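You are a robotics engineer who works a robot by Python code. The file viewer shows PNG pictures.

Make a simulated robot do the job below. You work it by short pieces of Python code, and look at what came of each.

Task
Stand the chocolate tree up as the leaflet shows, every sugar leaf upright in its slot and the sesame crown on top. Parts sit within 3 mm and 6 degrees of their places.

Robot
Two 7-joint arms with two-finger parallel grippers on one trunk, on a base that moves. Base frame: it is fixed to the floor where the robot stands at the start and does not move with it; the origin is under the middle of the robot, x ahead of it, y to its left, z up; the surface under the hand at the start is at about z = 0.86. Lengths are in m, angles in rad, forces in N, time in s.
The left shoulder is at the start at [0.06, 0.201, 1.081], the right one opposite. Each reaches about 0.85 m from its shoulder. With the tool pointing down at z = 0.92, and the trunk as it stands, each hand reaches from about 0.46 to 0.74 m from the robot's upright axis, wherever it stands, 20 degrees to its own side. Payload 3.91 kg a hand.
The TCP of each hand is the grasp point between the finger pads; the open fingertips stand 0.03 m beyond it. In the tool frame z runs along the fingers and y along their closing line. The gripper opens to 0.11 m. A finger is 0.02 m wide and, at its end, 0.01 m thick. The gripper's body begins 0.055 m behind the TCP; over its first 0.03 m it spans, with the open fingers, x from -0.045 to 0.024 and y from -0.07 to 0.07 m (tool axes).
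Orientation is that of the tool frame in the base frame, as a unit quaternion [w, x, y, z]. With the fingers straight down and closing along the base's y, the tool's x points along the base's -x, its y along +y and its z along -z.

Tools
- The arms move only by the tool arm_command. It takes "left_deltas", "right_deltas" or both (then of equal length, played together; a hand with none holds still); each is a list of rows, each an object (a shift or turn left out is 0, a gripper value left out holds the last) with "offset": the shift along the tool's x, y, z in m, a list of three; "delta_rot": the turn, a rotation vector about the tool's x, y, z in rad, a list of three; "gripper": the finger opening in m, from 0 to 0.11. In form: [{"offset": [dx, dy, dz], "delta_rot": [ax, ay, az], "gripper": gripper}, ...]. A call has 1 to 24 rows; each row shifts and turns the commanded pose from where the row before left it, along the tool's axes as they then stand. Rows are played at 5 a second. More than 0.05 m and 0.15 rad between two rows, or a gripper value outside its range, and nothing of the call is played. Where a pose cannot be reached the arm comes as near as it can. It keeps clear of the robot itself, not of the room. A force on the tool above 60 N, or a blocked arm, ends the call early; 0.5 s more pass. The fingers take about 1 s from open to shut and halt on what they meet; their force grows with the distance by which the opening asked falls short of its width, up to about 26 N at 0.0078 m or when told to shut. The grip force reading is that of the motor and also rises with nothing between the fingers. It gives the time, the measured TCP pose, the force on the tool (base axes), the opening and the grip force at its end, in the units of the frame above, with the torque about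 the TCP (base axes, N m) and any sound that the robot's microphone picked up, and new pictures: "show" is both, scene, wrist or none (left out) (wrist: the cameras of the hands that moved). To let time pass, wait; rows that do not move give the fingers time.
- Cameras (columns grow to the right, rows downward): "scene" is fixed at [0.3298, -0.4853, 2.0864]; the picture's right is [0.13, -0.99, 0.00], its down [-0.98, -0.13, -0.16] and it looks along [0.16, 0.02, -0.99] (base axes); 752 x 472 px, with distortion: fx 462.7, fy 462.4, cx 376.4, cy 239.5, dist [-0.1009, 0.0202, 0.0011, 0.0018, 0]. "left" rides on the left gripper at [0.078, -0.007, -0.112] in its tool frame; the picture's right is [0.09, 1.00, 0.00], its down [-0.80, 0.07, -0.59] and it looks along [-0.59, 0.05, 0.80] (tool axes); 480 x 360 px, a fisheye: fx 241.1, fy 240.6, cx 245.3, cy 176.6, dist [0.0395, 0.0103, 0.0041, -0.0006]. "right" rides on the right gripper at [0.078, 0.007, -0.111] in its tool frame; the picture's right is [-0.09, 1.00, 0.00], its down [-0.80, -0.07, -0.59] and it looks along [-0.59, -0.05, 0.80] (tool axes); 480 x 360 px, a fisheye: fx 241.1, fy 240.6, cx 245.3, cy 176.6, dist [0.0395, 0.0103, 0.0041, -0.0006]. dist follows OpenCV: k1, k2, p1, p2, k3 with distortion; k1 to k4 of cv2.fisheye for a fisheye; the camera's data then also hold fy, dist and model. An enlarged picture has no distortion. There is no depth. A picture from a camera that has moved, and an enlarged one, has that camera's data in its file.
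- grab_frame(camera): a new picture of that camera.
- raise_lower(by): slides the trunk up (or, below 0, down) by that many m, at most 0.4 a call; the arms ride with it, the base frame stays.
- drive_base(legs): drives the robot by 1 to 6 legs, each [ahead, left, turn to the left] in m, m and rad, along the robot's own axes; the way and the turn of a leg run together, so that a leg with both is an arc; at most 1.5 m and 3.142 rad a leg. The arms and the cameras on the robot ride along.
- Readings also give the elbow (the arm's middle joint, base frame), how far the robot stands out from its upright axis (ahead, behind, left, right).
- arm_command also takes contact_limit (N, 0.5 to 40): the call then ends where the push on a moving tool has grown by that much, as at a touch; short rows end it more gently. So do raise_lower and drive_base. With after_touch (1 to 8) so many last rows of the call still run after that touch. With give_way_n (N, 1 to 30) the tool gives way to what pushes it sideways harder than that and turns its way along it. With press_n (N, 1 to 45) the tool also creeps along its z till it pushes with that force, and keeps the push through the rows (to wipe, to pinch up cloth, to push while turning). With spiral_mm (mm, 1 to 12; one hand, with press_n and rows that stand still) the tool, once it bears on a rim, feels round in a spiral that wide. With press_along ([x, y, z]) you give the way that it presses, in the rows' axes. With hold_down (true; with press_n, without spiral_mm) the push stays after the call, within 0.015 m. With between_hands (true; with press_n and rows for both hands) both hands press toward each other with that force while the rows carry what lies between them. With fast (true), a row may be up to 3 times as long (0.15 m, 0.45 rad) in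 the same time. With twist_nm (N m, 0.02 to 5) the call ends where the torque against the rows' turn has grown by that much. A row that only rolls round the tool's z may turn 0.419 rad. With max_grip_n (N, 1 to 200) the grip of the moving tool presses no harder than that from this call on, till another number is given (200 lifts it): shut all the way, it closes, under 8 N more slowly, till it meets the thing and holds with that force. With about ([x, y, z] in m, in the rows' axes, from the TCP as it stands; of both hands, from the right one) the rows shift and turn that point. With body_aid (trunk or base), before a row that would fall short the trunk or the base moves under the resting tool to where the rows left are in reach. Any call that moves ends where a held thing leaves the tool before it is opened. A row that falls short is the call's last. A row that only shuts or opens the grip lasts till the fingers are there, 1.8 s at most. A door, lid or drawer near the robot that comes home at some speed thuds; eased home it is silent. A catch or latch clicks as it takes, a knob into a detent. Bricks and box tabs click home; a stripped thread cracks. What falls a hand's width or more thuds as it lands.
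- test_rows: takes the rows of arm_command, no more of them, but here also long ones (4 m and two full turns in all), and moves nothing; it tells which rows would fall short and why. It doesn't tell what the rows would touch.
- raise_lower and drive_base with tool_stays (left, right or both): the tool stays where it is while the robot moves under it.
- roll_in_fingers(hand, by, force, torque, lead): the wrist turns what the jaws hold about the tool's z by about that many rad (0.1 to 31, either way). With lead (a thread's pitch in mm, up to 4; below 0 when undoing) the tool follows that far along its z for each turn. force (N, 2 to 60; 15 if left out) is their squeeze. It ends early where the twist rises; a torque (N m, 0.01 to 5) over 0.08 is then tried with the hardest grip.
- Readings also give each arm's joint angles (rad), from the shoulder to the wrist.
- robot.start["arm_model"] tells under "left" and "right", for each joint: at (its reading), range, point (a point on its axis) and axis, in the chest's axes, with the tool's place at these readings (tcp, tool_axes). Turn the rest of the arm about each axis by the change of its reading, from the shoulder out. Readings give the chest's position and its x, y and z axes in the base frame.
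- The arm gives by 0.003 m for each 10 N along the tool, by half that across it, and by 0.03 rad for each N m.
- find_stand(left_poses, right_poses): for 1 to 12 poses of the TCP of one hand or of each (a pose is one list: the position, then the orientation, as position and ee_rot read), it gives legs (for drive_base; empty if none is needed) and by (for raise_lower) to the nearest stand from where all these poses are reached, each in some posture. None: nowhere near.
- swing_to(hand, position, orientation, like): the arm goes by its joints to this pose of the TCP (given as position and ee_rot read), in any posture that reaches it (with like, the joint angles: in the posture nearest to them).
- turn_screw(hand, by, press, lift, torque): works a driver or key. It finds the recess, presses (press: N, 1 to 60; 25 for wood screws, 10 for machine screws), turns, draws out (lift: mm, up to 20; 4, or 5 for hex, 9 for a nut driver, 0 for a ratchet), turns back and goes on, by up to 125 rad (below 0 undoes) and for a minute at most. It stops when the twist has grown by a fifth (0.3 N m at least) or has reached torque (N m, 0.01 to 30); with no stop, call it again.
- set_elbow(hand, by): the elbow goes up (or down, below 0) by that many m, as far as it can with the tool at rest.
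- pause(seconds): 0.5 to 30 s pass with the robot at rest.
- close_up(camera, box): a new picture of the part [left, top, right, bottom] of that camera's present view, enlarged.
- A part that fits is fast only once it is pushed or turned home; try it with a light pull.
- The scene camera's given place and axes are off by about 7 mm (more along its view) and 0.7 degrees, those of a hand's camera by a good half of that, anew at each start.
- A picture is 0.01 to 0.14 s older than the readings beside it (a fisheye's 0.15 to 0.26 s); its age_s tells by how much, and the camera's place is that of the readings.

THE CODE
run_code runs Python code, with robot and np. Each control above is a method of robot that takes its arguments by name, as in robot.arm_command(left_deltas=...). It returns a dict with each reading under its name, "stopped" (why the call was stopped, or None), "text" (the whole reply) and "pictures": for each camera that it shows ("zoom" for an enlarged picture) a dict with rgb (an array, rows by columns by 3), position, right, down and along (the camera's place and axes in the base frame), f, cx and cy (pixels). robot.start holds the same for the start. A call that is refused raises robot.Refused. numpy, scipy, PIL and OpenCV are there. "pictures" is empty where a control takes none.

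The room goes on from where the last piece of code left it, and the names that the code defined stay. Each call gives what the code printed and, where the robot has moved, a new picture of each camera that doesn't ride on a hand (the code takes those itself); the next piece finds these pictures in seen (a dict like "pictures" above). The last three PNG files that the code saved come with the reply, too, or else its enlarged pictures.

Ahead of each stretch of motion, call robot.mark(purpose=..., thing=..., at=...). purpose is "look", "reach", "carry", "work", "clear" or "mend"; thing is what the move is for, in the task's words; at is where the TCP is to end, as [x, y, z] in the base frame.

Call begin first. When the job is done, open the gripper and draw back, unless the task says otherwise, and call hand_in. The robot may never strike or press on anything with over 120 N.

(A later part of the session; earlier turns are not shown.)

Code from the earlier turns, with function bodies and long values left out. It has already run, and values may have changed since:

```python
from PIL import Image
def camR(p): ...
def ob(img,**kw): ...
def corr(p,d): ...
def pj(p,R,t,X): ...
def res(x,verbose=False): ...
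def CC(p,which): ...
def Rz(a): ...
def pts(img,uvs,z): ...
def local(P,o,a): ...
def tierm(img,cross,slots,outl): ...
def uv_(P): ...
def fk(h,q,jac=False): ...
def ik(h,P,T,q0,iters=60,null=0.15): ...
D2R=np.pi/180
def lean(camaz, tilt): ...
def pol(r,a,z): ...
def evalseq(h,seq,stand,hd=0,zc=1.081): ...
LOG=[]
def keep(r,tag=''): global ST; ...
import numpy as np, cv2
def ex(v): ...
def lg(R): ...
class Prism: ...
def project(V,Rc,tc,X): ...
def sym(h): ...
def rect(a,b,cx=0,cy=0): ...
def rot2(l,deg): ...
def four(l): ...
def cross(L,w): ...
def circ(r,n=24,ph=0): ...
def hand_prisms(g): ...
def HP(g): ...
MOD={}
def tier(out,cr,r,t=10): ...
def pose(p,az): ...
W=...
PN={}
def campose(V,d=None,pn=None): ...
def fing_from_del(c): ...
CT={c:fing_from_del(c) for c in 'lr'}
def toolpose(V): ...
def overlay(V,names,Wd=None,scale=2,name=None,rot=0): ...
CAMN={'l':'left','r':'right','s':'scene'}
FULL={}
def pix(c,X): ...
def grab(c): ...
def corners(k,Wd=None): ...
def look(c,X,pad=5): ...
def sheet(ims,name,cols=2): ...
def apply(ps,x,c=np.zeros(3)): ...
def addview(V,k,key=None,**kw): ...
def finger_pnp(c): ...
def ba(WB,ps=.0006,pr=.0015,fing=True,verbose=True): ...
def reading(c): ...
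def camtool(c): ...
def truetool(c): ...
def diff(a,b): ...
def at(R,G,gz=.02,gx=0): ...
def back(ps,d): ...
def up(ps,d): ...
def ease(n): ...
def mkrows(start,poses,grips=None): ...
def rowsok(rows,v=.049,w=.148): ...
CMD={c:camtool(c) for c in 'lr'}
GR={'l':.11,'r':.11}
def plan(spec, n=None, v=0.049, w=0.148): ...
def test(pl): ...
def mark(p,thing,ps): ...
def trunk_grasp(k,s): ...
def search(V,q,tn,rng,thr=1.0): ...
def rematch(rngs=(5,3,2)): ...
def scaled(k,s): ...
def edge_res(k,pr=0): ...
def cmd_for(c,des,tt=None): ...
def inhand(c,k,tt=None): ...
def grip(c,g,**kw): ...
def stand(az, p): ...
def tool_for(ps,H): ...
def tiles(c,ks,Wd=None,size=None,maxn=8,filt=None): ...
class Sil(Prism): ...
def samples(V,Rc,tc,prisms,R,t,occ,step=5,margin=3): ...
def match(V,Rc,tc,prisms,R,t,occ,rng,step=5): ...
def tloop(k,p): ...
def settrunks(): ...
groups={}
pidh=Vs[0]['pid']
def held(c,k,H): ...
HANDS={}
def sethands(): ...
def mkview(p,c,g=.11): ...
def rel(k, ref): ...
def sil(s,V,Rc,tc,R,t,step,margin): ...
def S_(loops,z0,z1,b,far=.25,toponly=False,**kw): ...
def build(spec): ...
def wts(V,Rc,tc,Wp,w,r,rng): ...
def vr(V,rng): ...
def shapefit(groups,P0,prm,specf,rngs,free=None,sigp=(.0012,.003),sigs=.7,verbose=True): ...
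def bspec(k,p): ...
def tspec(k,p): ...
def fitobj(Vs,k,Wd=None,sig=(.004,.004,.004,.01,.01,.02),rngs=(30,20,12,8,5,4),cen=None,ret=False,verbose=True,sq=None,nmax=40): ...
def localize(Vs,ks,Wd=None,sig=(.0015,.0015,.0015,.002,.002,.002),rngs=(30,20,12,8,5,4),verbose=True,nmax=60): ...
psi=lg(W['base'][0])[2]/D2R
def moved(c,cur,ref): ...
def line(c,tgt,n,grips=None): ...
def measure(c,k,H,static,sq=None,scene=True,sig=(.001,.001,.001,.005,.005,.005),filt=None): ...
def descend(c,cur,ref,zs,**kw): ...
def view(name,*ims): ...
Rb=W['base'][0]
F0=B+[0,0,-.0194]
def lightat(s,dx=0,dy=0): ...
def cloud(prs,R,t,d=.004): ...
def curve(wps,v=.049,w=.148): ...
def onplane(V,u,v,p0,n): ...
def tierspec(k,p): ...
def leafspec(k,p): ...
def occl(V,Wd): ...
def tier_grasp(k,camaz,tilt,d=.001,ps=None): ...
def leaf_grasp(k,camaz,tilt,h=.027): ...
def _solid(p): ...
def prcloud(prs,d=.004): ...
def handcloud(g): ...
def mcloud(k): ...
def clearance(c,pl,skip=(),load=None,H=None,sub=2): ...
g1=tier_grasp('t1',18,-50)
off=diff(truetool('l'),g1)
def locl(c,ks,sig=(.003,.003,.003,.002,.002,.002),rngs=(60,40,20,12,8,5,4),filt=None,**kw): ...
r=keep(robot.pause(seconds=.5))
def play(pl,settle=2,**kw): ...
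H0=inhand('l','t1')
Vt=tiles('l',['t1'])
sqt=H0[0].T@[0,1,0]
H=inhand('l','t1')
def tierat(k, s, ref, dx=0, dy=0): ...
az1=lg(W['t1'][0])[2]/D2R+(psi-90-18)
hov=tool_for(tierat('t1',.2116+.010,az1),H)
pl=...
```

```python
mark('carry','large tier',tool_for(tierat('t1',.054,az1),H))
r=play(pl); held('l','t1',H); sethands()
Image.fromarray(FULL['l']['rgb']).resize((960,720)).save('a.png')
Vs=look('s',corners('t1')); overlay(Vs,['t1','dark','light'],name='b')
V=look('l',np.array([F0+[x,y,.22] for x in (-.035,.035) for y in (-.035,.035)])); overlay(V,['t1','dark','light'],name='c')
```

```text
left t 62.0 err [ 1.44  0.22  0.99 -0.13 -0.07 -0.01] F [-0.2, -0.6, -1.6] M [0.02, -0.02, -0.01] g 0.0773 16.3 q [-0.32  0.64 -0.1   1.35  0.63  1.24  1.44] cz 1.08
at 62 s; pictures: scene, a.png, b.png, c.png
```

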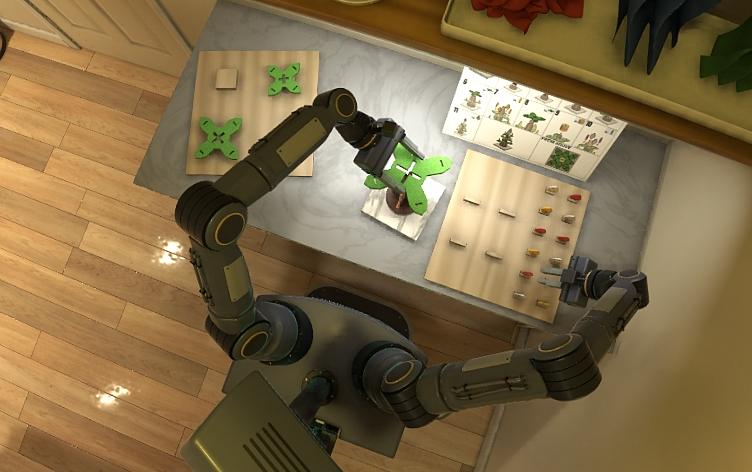

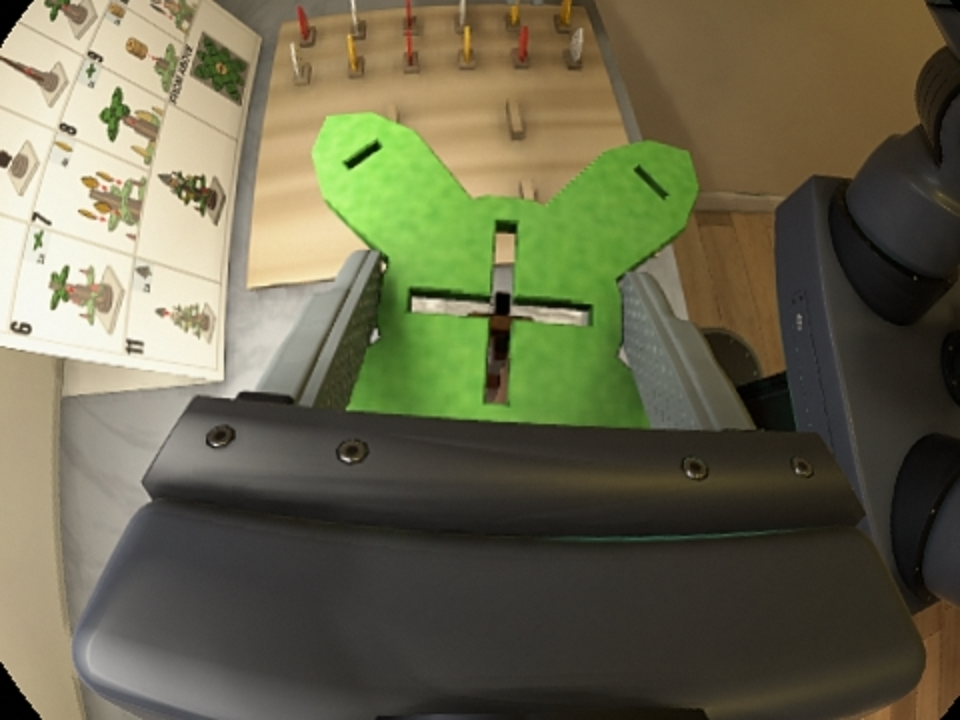

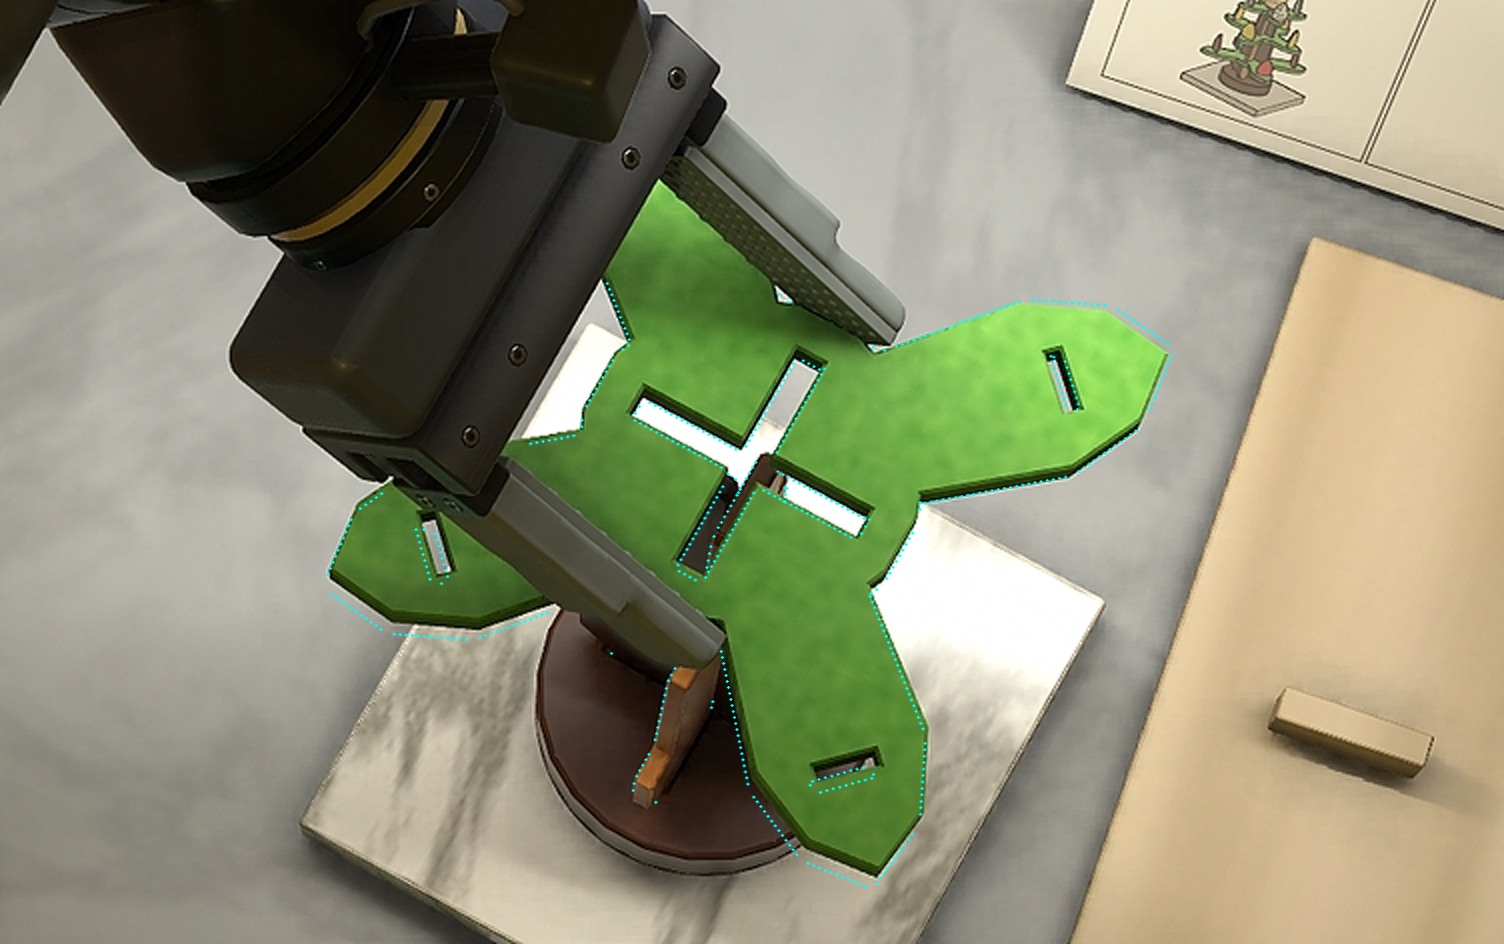

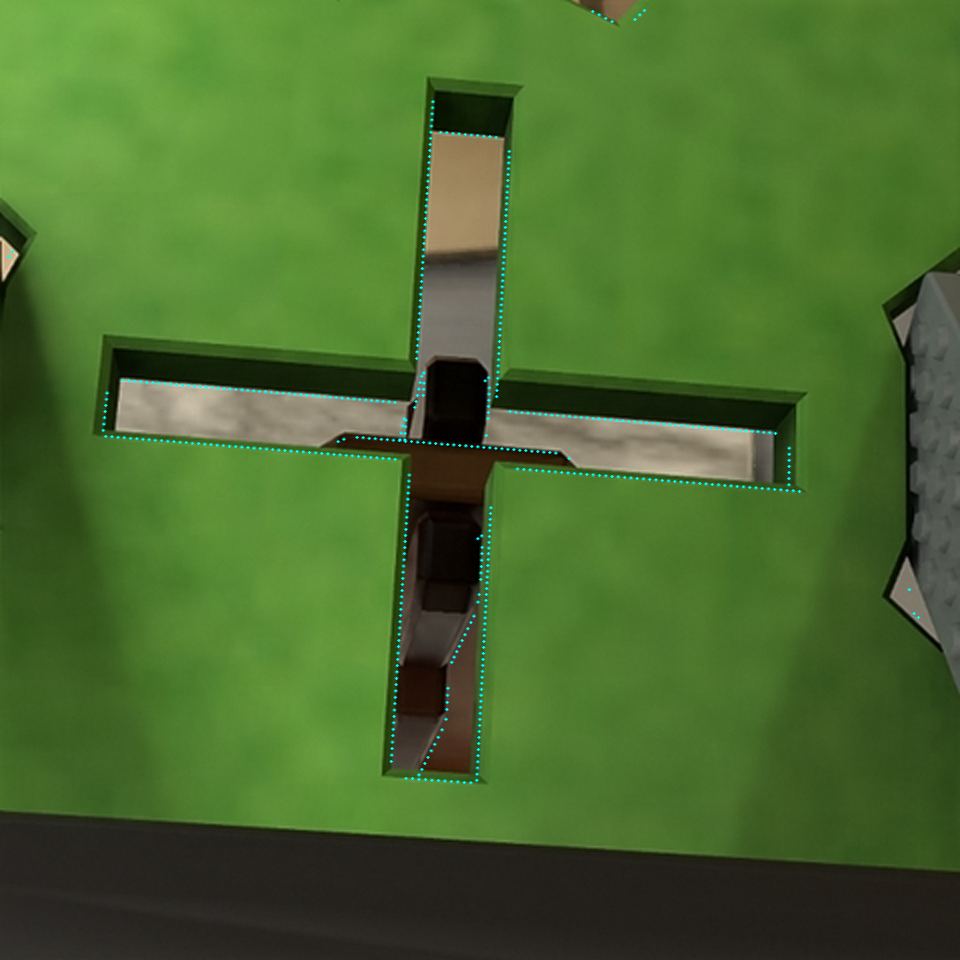

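```python
def joint(c,k,H,static,sq=None,sigp=(.002,.002),sigh=(.0005,.004),rngs=(40,25,16,10,7,5,4),scene=True,filt=None,nmax=40,views=None,verbose=True,ssize=None):
    if views is None:
        grab(c); grab('s'); held(c,k,H); sethands()
        Vb=tiles(c,static,filt=filt) if static else []; Vw=tiles(c,[k]); Vs=tiles('s',[k],size=ssize) if scene else []
    else: Vb,Vw,Vs=views
    V0=(Vw+Vb)[0]; pid=V0['pid']; x=np.zeros(13); x[:6]=PN.get(pid,np.zeros(6)); cen=np.mean([a for pr in MOD[k] for a,b in pr.segs()],0)
    sig=np.r_[[sigp[0]]*3,[sigp[1]]*3,np.ones(3)*sigh[0],np.ones(3)*sigh[1],.03 if sq is not None else 1e-6]; a_=np.array(sq if sq is not None else [0,1,0],float)
    def state(x):
        Rc,tc=campose(V0,None,x[:6]); Rt=Rc@CT[c][0].T; tt=tc-Rt@CT[c][1]; Hh=apply(H,x[6:12],cen); R,t=Rt@Hh[0],tt+Rt@Hh[1]
        return (Rc,tc),[R,t],R@(np.eye(3)+x[12]*np.outer(a_,a_)),Hh
    jobs=[(V,s,'st') for V in Vb for s in static]+[(V,k,'in') for V in Vw]+[(V,k,'sc') for V in Vs]; Cs=campose(Vs[0]) if Vs else None
    for rng in rngs:
        PN[pid]=x[:6].copy(); cam,W[k],Rs,Hh=state(x); sethands(); M=[]; cnt={}
        for V,o,ty in jobs:
            V['hands']=dict(HANDS); Rc,tc=Cs if ty=='sc' else cam; P,D=samples(V,Rc,tc,MOD[o],*W[o],occl(V,W))
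            if not len(P): continue
            R,t=(Rs,W[k][1]) if o==k else W[o]; q=project(V,Rc,tc,P@R.T+t); tn=project(V,Rc,tc,(P+D*1e-4)@R.T+t)-q; tn/=np.linalg.norm(tn,axis=1)[:,None]
            e,n,w=search(V,q,tn,vr(V,rng if ty!='in' else min(rng,20))); j=w>0
            if j.any(): M.append((V,o,ty,P[j],e[j],n[j],w[j])); cnt[ty]=cnt.get(ty,0)+j.sum()
        def rr(x):
            cam,ps,Rs,_=state(x)
            return [((project(V,*(Cs if ty=='sc' else cam),P@(Rs if o==k else W[o][0]).T+(ps[1] if o==k else W[o][1]))-e)*n).sum(1) for V,o,ty,P,e,n,w in M]
        for it in range(4):
            rl=rr(x); r0=np.concatenate(rl); J=np.array([(np.concatenate(rr(x+1e-6*d))-r0)/1e-6 for d in np.eye(13)]).T
            w=np.concatenate([wts(V,*(Cs if ty=='sc' else cam),P@W[o][0].T+W[o][1],w_,r,vr(V,rng))*min(1,np.sqrt(nmax/cnt[ty])) for (V,o,ty,P,e,n,w_),r in zip(M,rl)])
            A=np.vstack([J*w[:,None],np.diag(1/sig)]); x=x+np.linalg.lstsq(A,-np.r_[r0*w,x/sig],rcond=None)[0]
    PN[pid]=x[:6].copy(); cam,W[k],Rs,Hh=state(x); sethands(); rl=rr(x); Cv=np.linalg.inv(A.T@A)
    Jp=np.array([(state(x+1e-6*d)[1][1]-W[k][1])/1e-6 for d in np.eye(13)]).T; st={}
    for m,r in zip(M,rl): st.setdefault(m[2],[]).append(r)
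    if verbose: print('joint',k,{t:(len(np.concatenate(v)),round(float(np.median(np.abs(np.concatenate(v)))),2)) for t,v in st.items()},'pn',(x[:6]*1e3).round(1),'dH',(x[6:12]*1e3).round(1),'sq %.3f'%x[12],'sd',(np.sqrt(np.diag(Jp@Cv@Jp.T))*1e3).round(2))
    return Hh,(Vb,Vw,Vs)
H,vw=joint('l','t1',H,['dark','light','base'],sq=sqt)
print('tier',rel('t1',tierat('t1',0,az1)))
for k in ['dark','light']: print(k,'top',Rb.T@(W[k][1]+W[k][0]@[.21,0,0]-F0)*1e3)
V=look('l',np.array([F0+[x,y,.22] for x in (-.025,.025) for y in (-.025,.025)])); view('a',overlay(V,['t1','dark','light']),overlay(vw[2][0],['t1'],scale=1))
```

```text
joint t1 {'st': (177, 0.4), 'in': (872, 0.89), 'sc': (396, 0.51)} pn [ 0.1  0.8  0.9 -1.1  0.7  0.9] dH [-0.  -0.3  0.2  0.1 -0.  -2.3] sq -0.034 sd [0.07 0.06 0.19]
tier [  1.61   1.64 224.48  -0.18   0.03   0.11]
dark top [ -0.038   -0.4202 209.9828]
light top [ -0.3039  -0.7539 209.9914]
at 62 s; pictures: a.png
```

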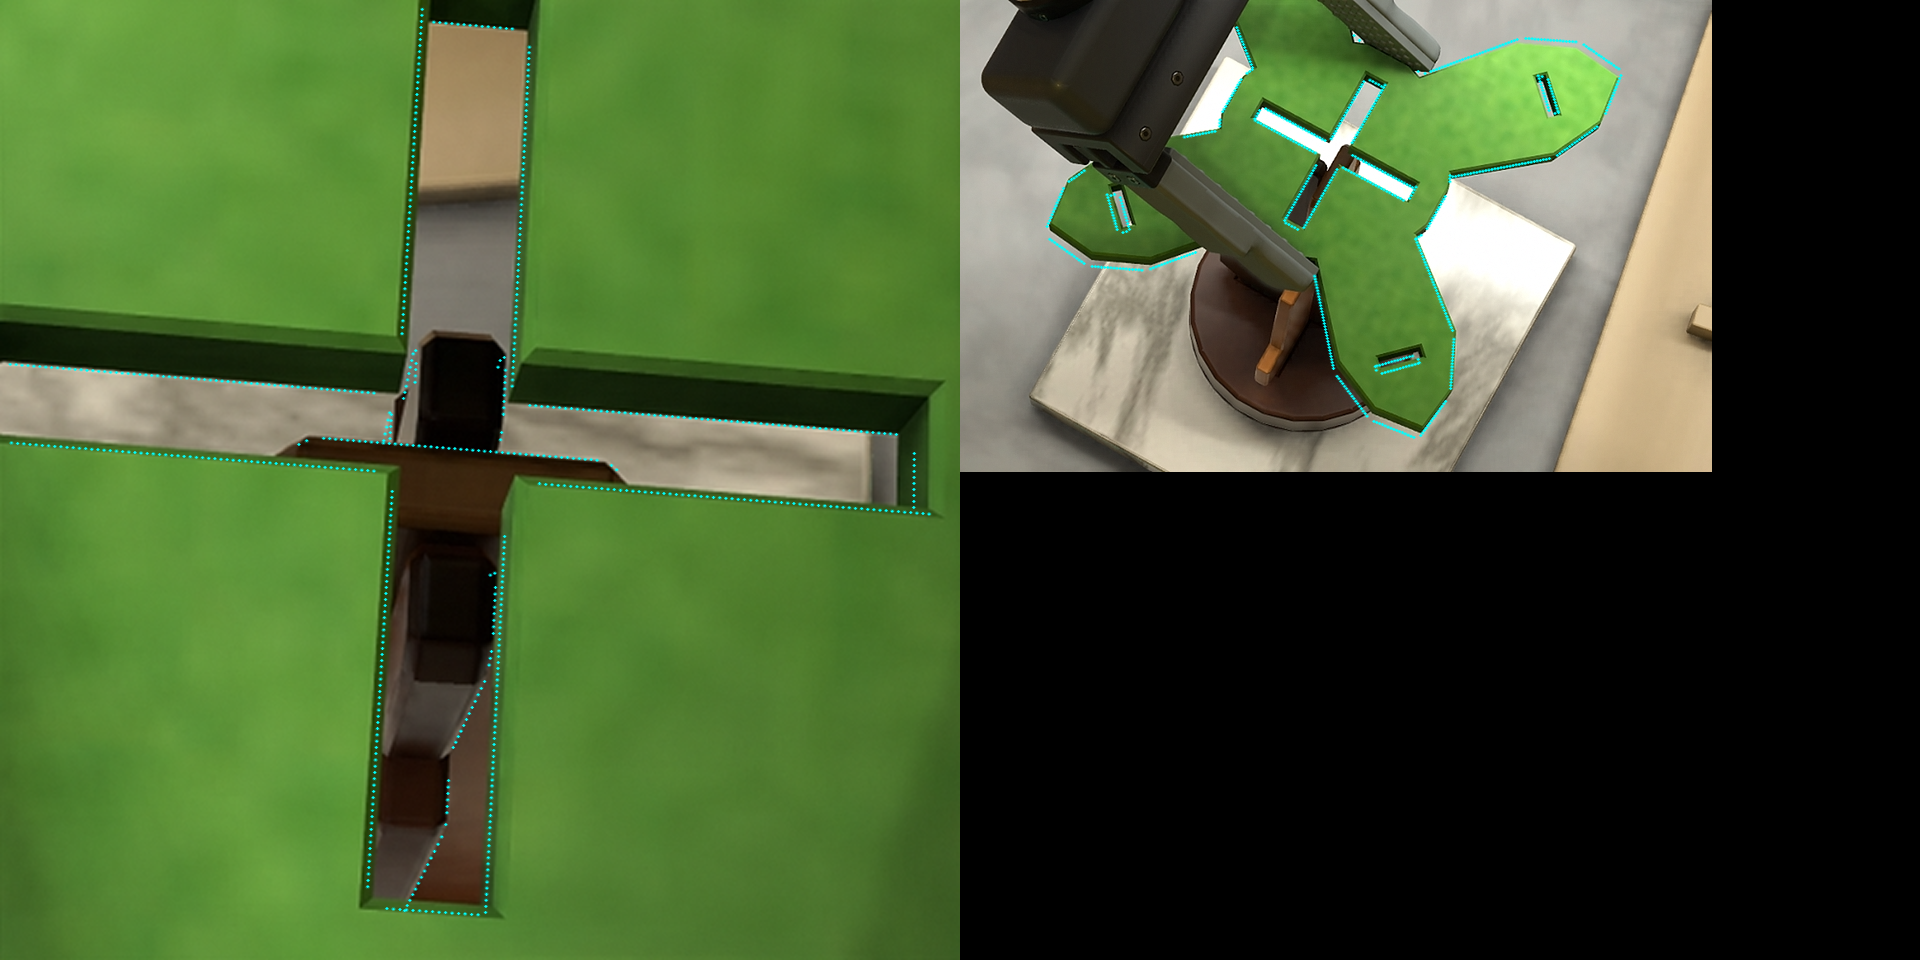

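```python
r=play(line('l',moved('l',W['t1'],tierat('t1',.214,az1,-.0001,-.0006)),2))
H,vw=joint('l','t1',H,['dark','light','base'],sq=sqt)
print('tier',rel('t1',tierat('t1',0,az1)))
V=look('l',np.array([F0+[x,y,.22] for x in (-.025,.025) for y in (-.025,.025)])); view('a',overlay(V,['t1','dark','light']))
ss=[212.6,211.2,209.6,207,202,194,185,181,178,174,166,154,140,127,121,117.5,113,104,90,76,64,58]
ps=[moved('l',W['t1'],tierat('t1',s/1000,az1,-.0001,-.0003-.0003*s/212)) for s in ss]; pl={'l':(mkrows(CMD['l'],ps),ps,None)}
clearance('l',pl,skip=['t1'])
```

```text
left t 63.3 err [ 2.25  0.51  0.33 -0.31 -0.04  0.2 ] F [0.2, -0.1, -1.2] M [0.02, -0.02, -0.01] g 0.0773 15.9 q [-0.31  0.65 -0.1   1.37  0.64  1.21  1.41] cz 1.08
joint t1 {'st': (128, 0.35), 'in': (875, 0.75), 'sc': (394, 0.52)} pn [ 0.1  1.9  0.9 -1.9  2.   0.9] dH [-0.  -0.2  0.2 -3.6 -0.  -0.9] sq -0.033 sd [0.06 0.06 0.18]
tier [  0.63   0.55 213.31  -0.24   0.24   0.09]
l 22 light:23 light:23 light:23 light:23 light:23 light:21 light:18 light:17 light:17 light:17 light:17 light:17 light:17 light:11 light:10 light:9 light:9 light:9 light:8 light:8 light:6 light:2
at 63 s; pictures: scene, a.png
```

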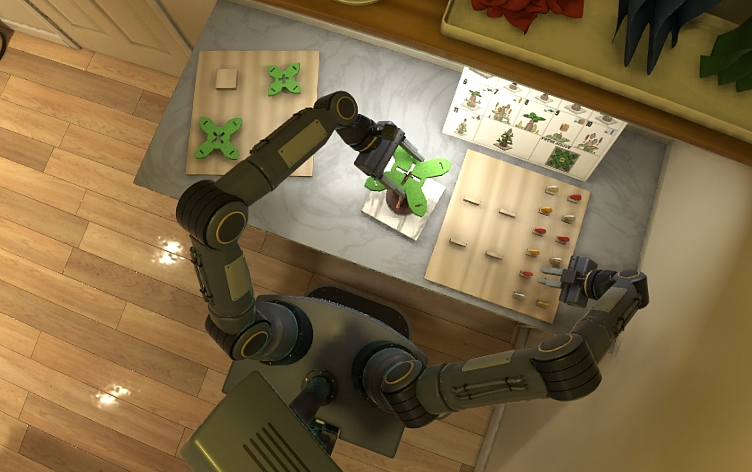

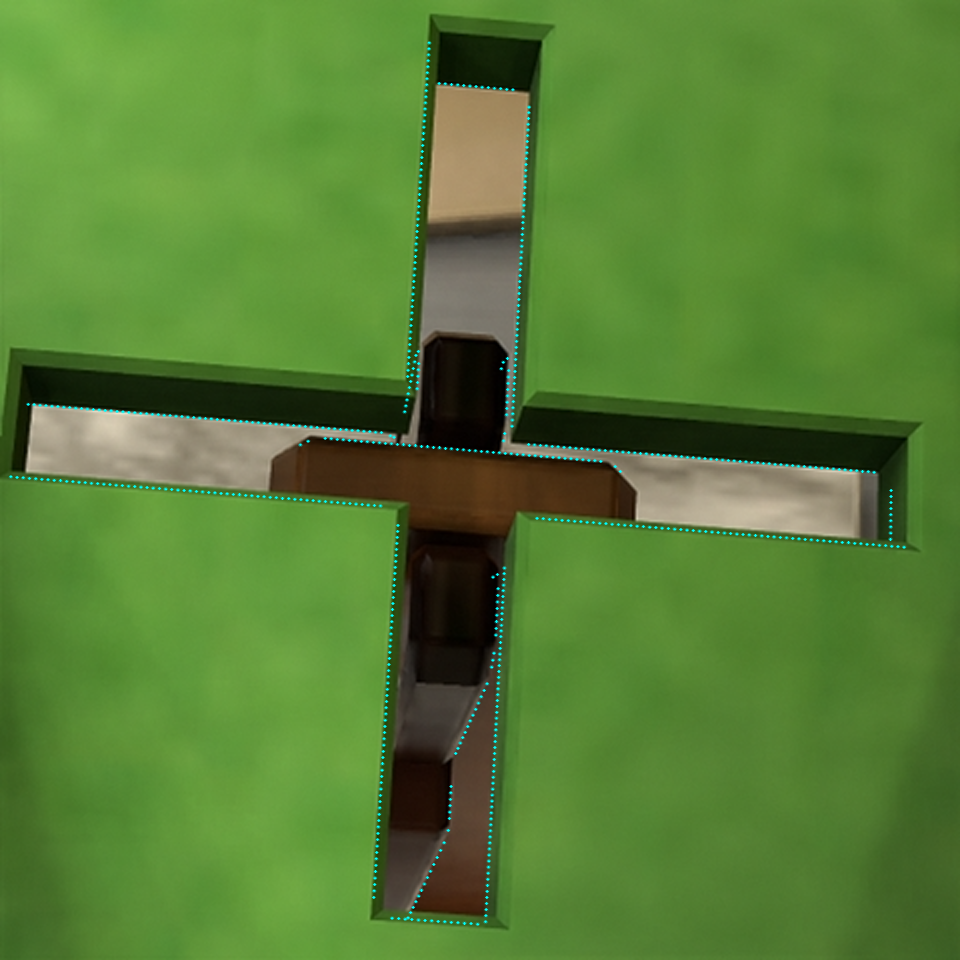

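```python
ss=[212.8,211.6,210.2,208,203,194,185,180,175,166,154,140,127,120,114,104,90,76,65,60]
ps=[moved('l',W['t1'],tierat('t1',s/1000,az1,-.0002,-.0003-.0005*s/212)) for s in ss]
r=play({'l':(mkrows(CMD['l'],ps),ps,None)},contact_limit=2.5)
H,vw=joint('l','t1',H,['dark','light','base'],sq=sqt)
print('tier',rel('t1',tierat('t1',0,az1)))
Image.fromarray(FULL['l']['rgb']).resize((960,720)).save('a.png'); overlay(look('s',corners('t1')),['t1','dark','light','base'],name='b')
```

```text
left t 70.6 err [ 2.1   3.94  8.27 -0.21 -0.07  0.23] F [0.8, -1.5, -2.7] M [-0.07, -0.01, 0.02] g 0.0773 14.9 q [-0.18  0.86 -0.05  1.51  0.71  0.96  1.11] cz 1.08
STOP ["stopped in row 20 (left hand): the force on the tool changed by as much as was asked; the commanded pose now lies on the row's line, as far along as the tool got"]
joint t1 {'st': (452, 0.74), 'in': (422, 0.44), 'sc': (308, 0.58)} pn [-0.1 -1.2 -0.8  1.1 -1.9  3.4] dH [-0.1 -0.  -0.3 -3.1 -0.1  1.8] sq -0.031 sd [0.06 0.06 0.2 ]
tier [ 0.02  0.59 66.05  0.32 -0.17 -0.04]
at 71 s; pictures: scene, a.png, b.png
```

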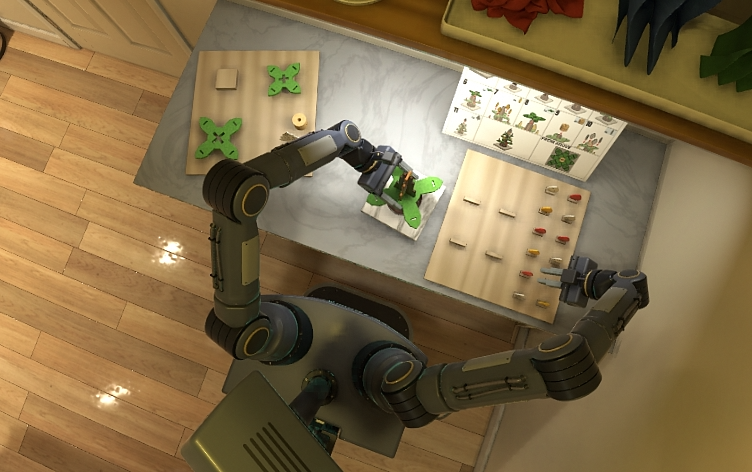

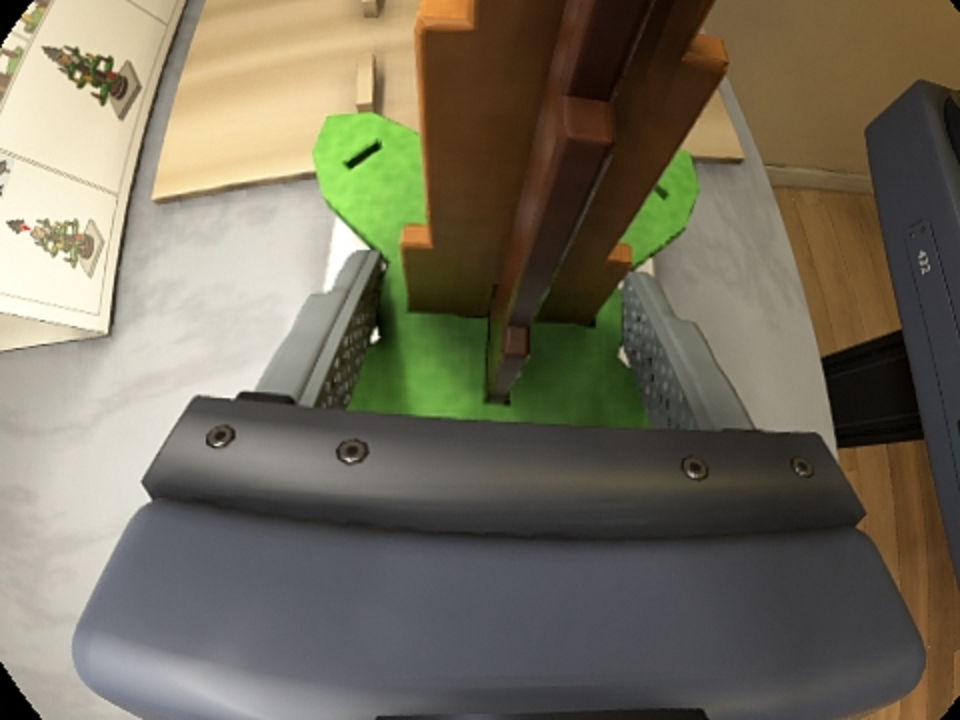

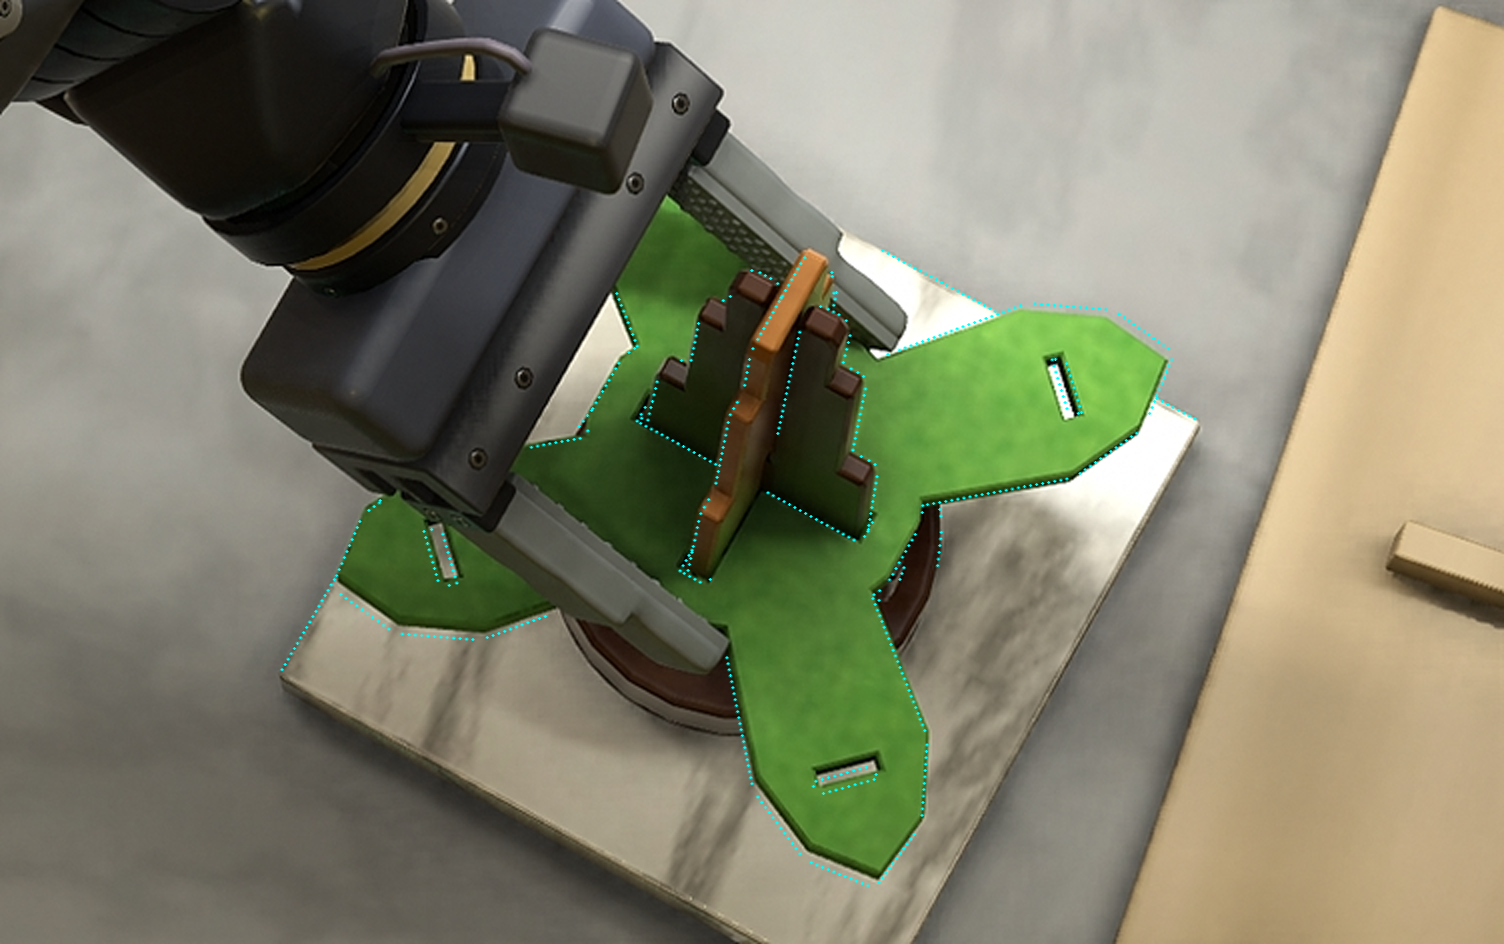

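```python
CMD['l']=up(ps[18],.001)
ss=[65,63,60.5,58,56,55,54.2,53.4,52.6,51.8,51]
ps=[moved('l',W['t1'],tierat('t1',s/1000,az1,-.0003,-.0012)) for s in ss]
r=play({'l':(mkrows(CMD['l'],ps),ps,None)},contact_limit=3)
H,vw=joint('l','t1',H,['dark','light','base'],sq=sqt)
print('tier',rel('t1',tierat('t1',0,az1)))
overlay(look('s',corners('t1')),['t1','dark','light','base'],name='b',scale=1)
```

```text
left t 71.7 err [ 2.09  3.7  16.03 -0.03  0.18  0.24] F [0.2, -0.1, -0.1] M [0.03, -0.06, 0.02] g 0.0773 15.6 q [-0.18  0.86 -0.05  1.51  0.71  0.97  1.12] cz 1.08
STOP ["stopped in row 3 (left hand): the force on the tool changed by as much as was asked; the commanded pose now lies on the row's line, as far along as the tool got"]
joint t1 {'st': (444, 0.59), 'in': (416, 0.29), 'sc': (314, 0.6)} pn [ 0.1  1.3  0.1 -4.1 -4.9  1. ] dH [ 0.2 -0.1  0.7 -0.5 -1.9 -4.8] sq -0.032 sd [0.06 0.06 0.2 ]
tier [-0.05 -0.17 65.65 -0.02  0.29  0.03]
at 72 s; pictures: scene, b.png
```

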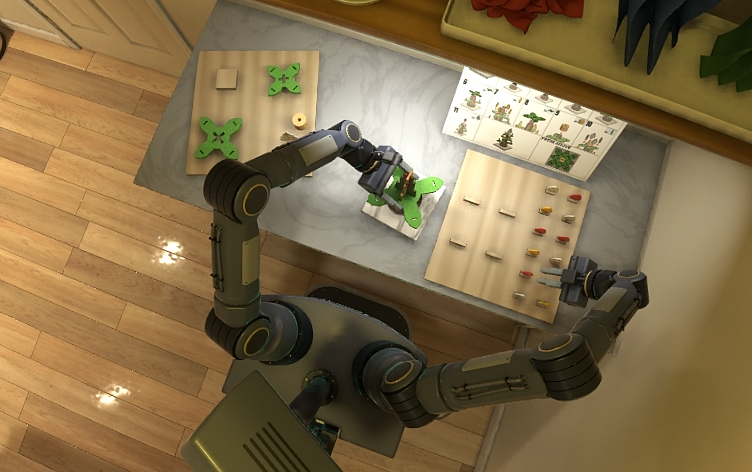

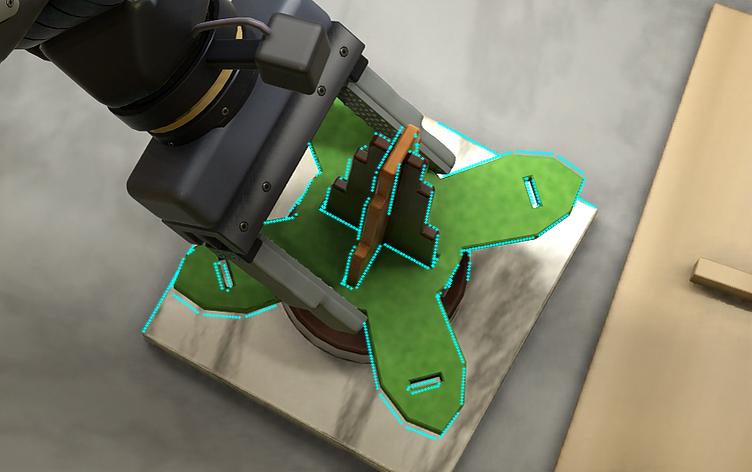

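```python
grab('l')
V1=look('l',np.array([F0+Rb@[x,y,z] for x in (-.032,.032) for y in (0,.03) for z in (.075,.09)]))
V2=look('l',np.array([F0+Rb@[x,y,z] for x in (-.01,.01) for y in (.02,) for z in (.118,.15)]))
V3=look('l',np.array([F0+Rb@[x,y,z] for x in (-.008,.008) for y in (.02,.034) for z in (.075,.085)]))
view('a',overlay(V1,[]),overlay(V2,[]))
view('b',overlay(V3,[]))
V=groups[(pidh,'light')]; view('c',*[overlay(v,[],scale=1) for v in V[:6]])
for tag,x in LOG[-3:]: print(x['time_s'],x['left_ft_force'],x['left_moment'])
```

```text
63.3 [0.2, -0.1, -1.2] [0.02, -0.02, -0.01]
70.6 [0.8, -1.5, -2.7] [-0.07, -0.01, 0.02]
71.7 [0.2, -0.1, -0.1] [0.03, -0.06, 0.02]
at 72 s; pictures: a.png, b.png, c.png
```

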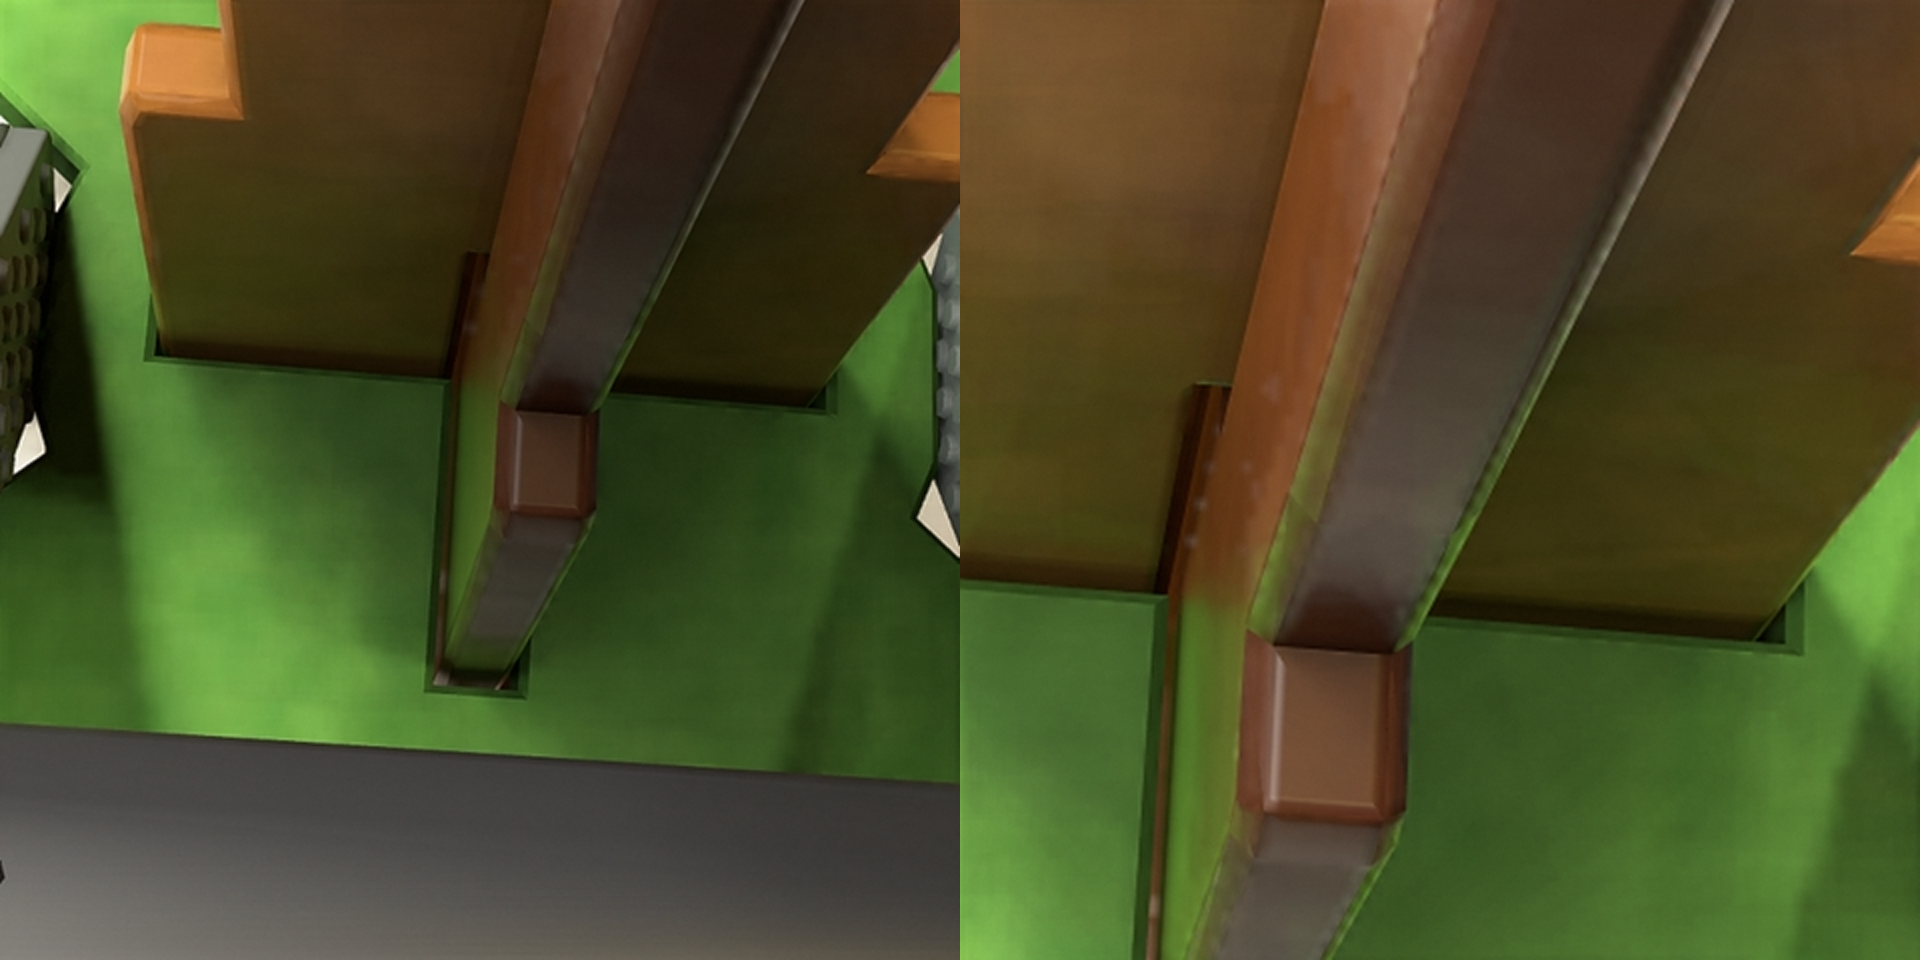

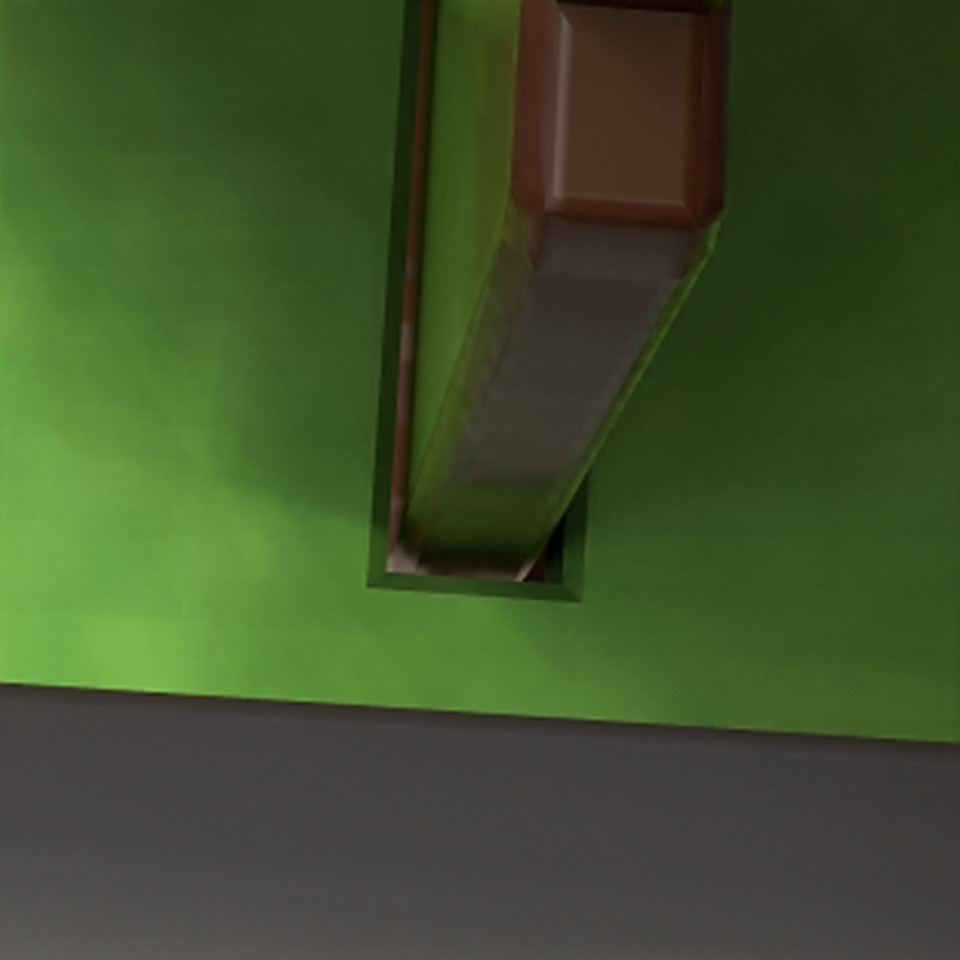

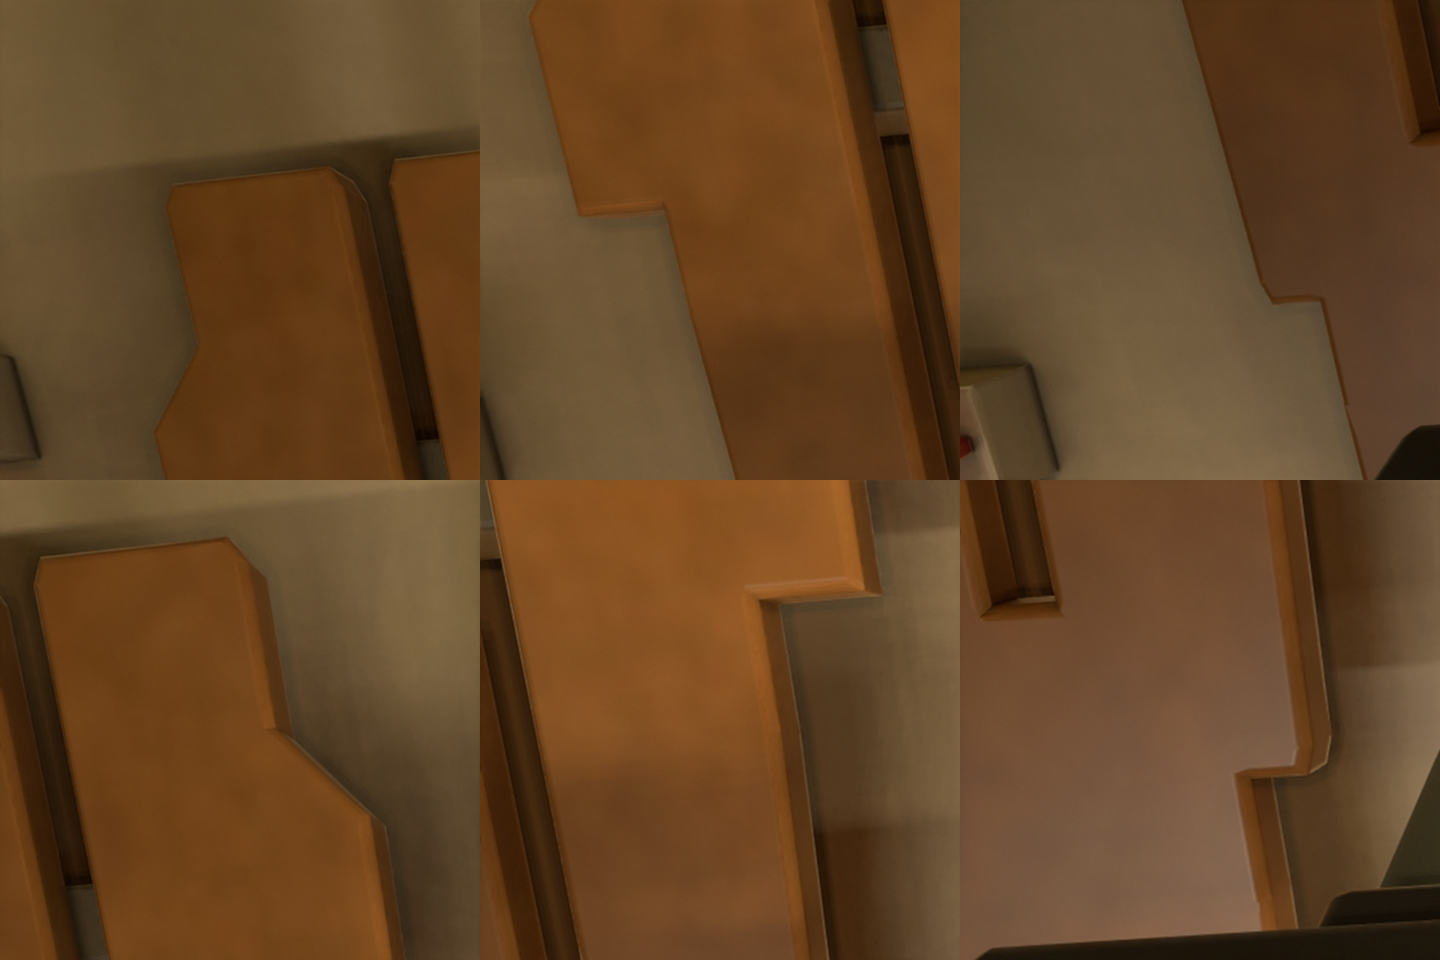

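```python
CMD['l']=up(ps[0],.0005)
ss=[64.5,63,61.5,60,58.5,57,55.7,54.6,53.6,52.6,51.6,50.6]
ps=[moved('l',W['t1'],tierat('t1',s/1000,az1,-.0003,-.0003)) for s in ss]
r=play({'l':(mkrows(CMD['l'],ps),ps,None)},contact_limit=8)
H,vw=joint('l','t1',H,['dark','light','base'],sq=sqt)
print('tier',rel('t1',tierat('t1',0,az1)))
view('b',overlay(look('s',corners('t1')),['t1','dark','light','base'],scale=1),overlay(look('l',np.array([F0+Rb@[x,y,z] for x in (-.045,.045) for y in (-.02,.03) for z in (.065,.07)])),[],scale=1))
```

```text
left t 73.2 err [ 2.7   2.   16.45 -0.33  0.36  0.3 ] F [0.6, 0.7, -2.1] M [0.03, -0.05, 0.0] g 0.0773 16.1 q [-0.18  0.86 -0.05  1.51  0.71  0.96  1.11] cz 1.0799
STOP ["stopped in row 5 (left hand): the force on the tool changed by as much as was asked; the commanded pose now lies on the row's line, as far along as the tool got"]
joint t1 {'st': (567, 0.88), 'in': (420, 0.45), 'sc': (270, 0.62)} pn [ 0.6  2.8  2.1 -2.4  0.8  2.1] dH [-0.1  0.1  0.2 -1.2 -1.3  2.3] sq -0.027 sd [0.07 0.06 0.23]
tier [-0.04 -0.34 67.31 -0.21  0.4  -0.01]
at 73 s; pictures: scene, b.png
```

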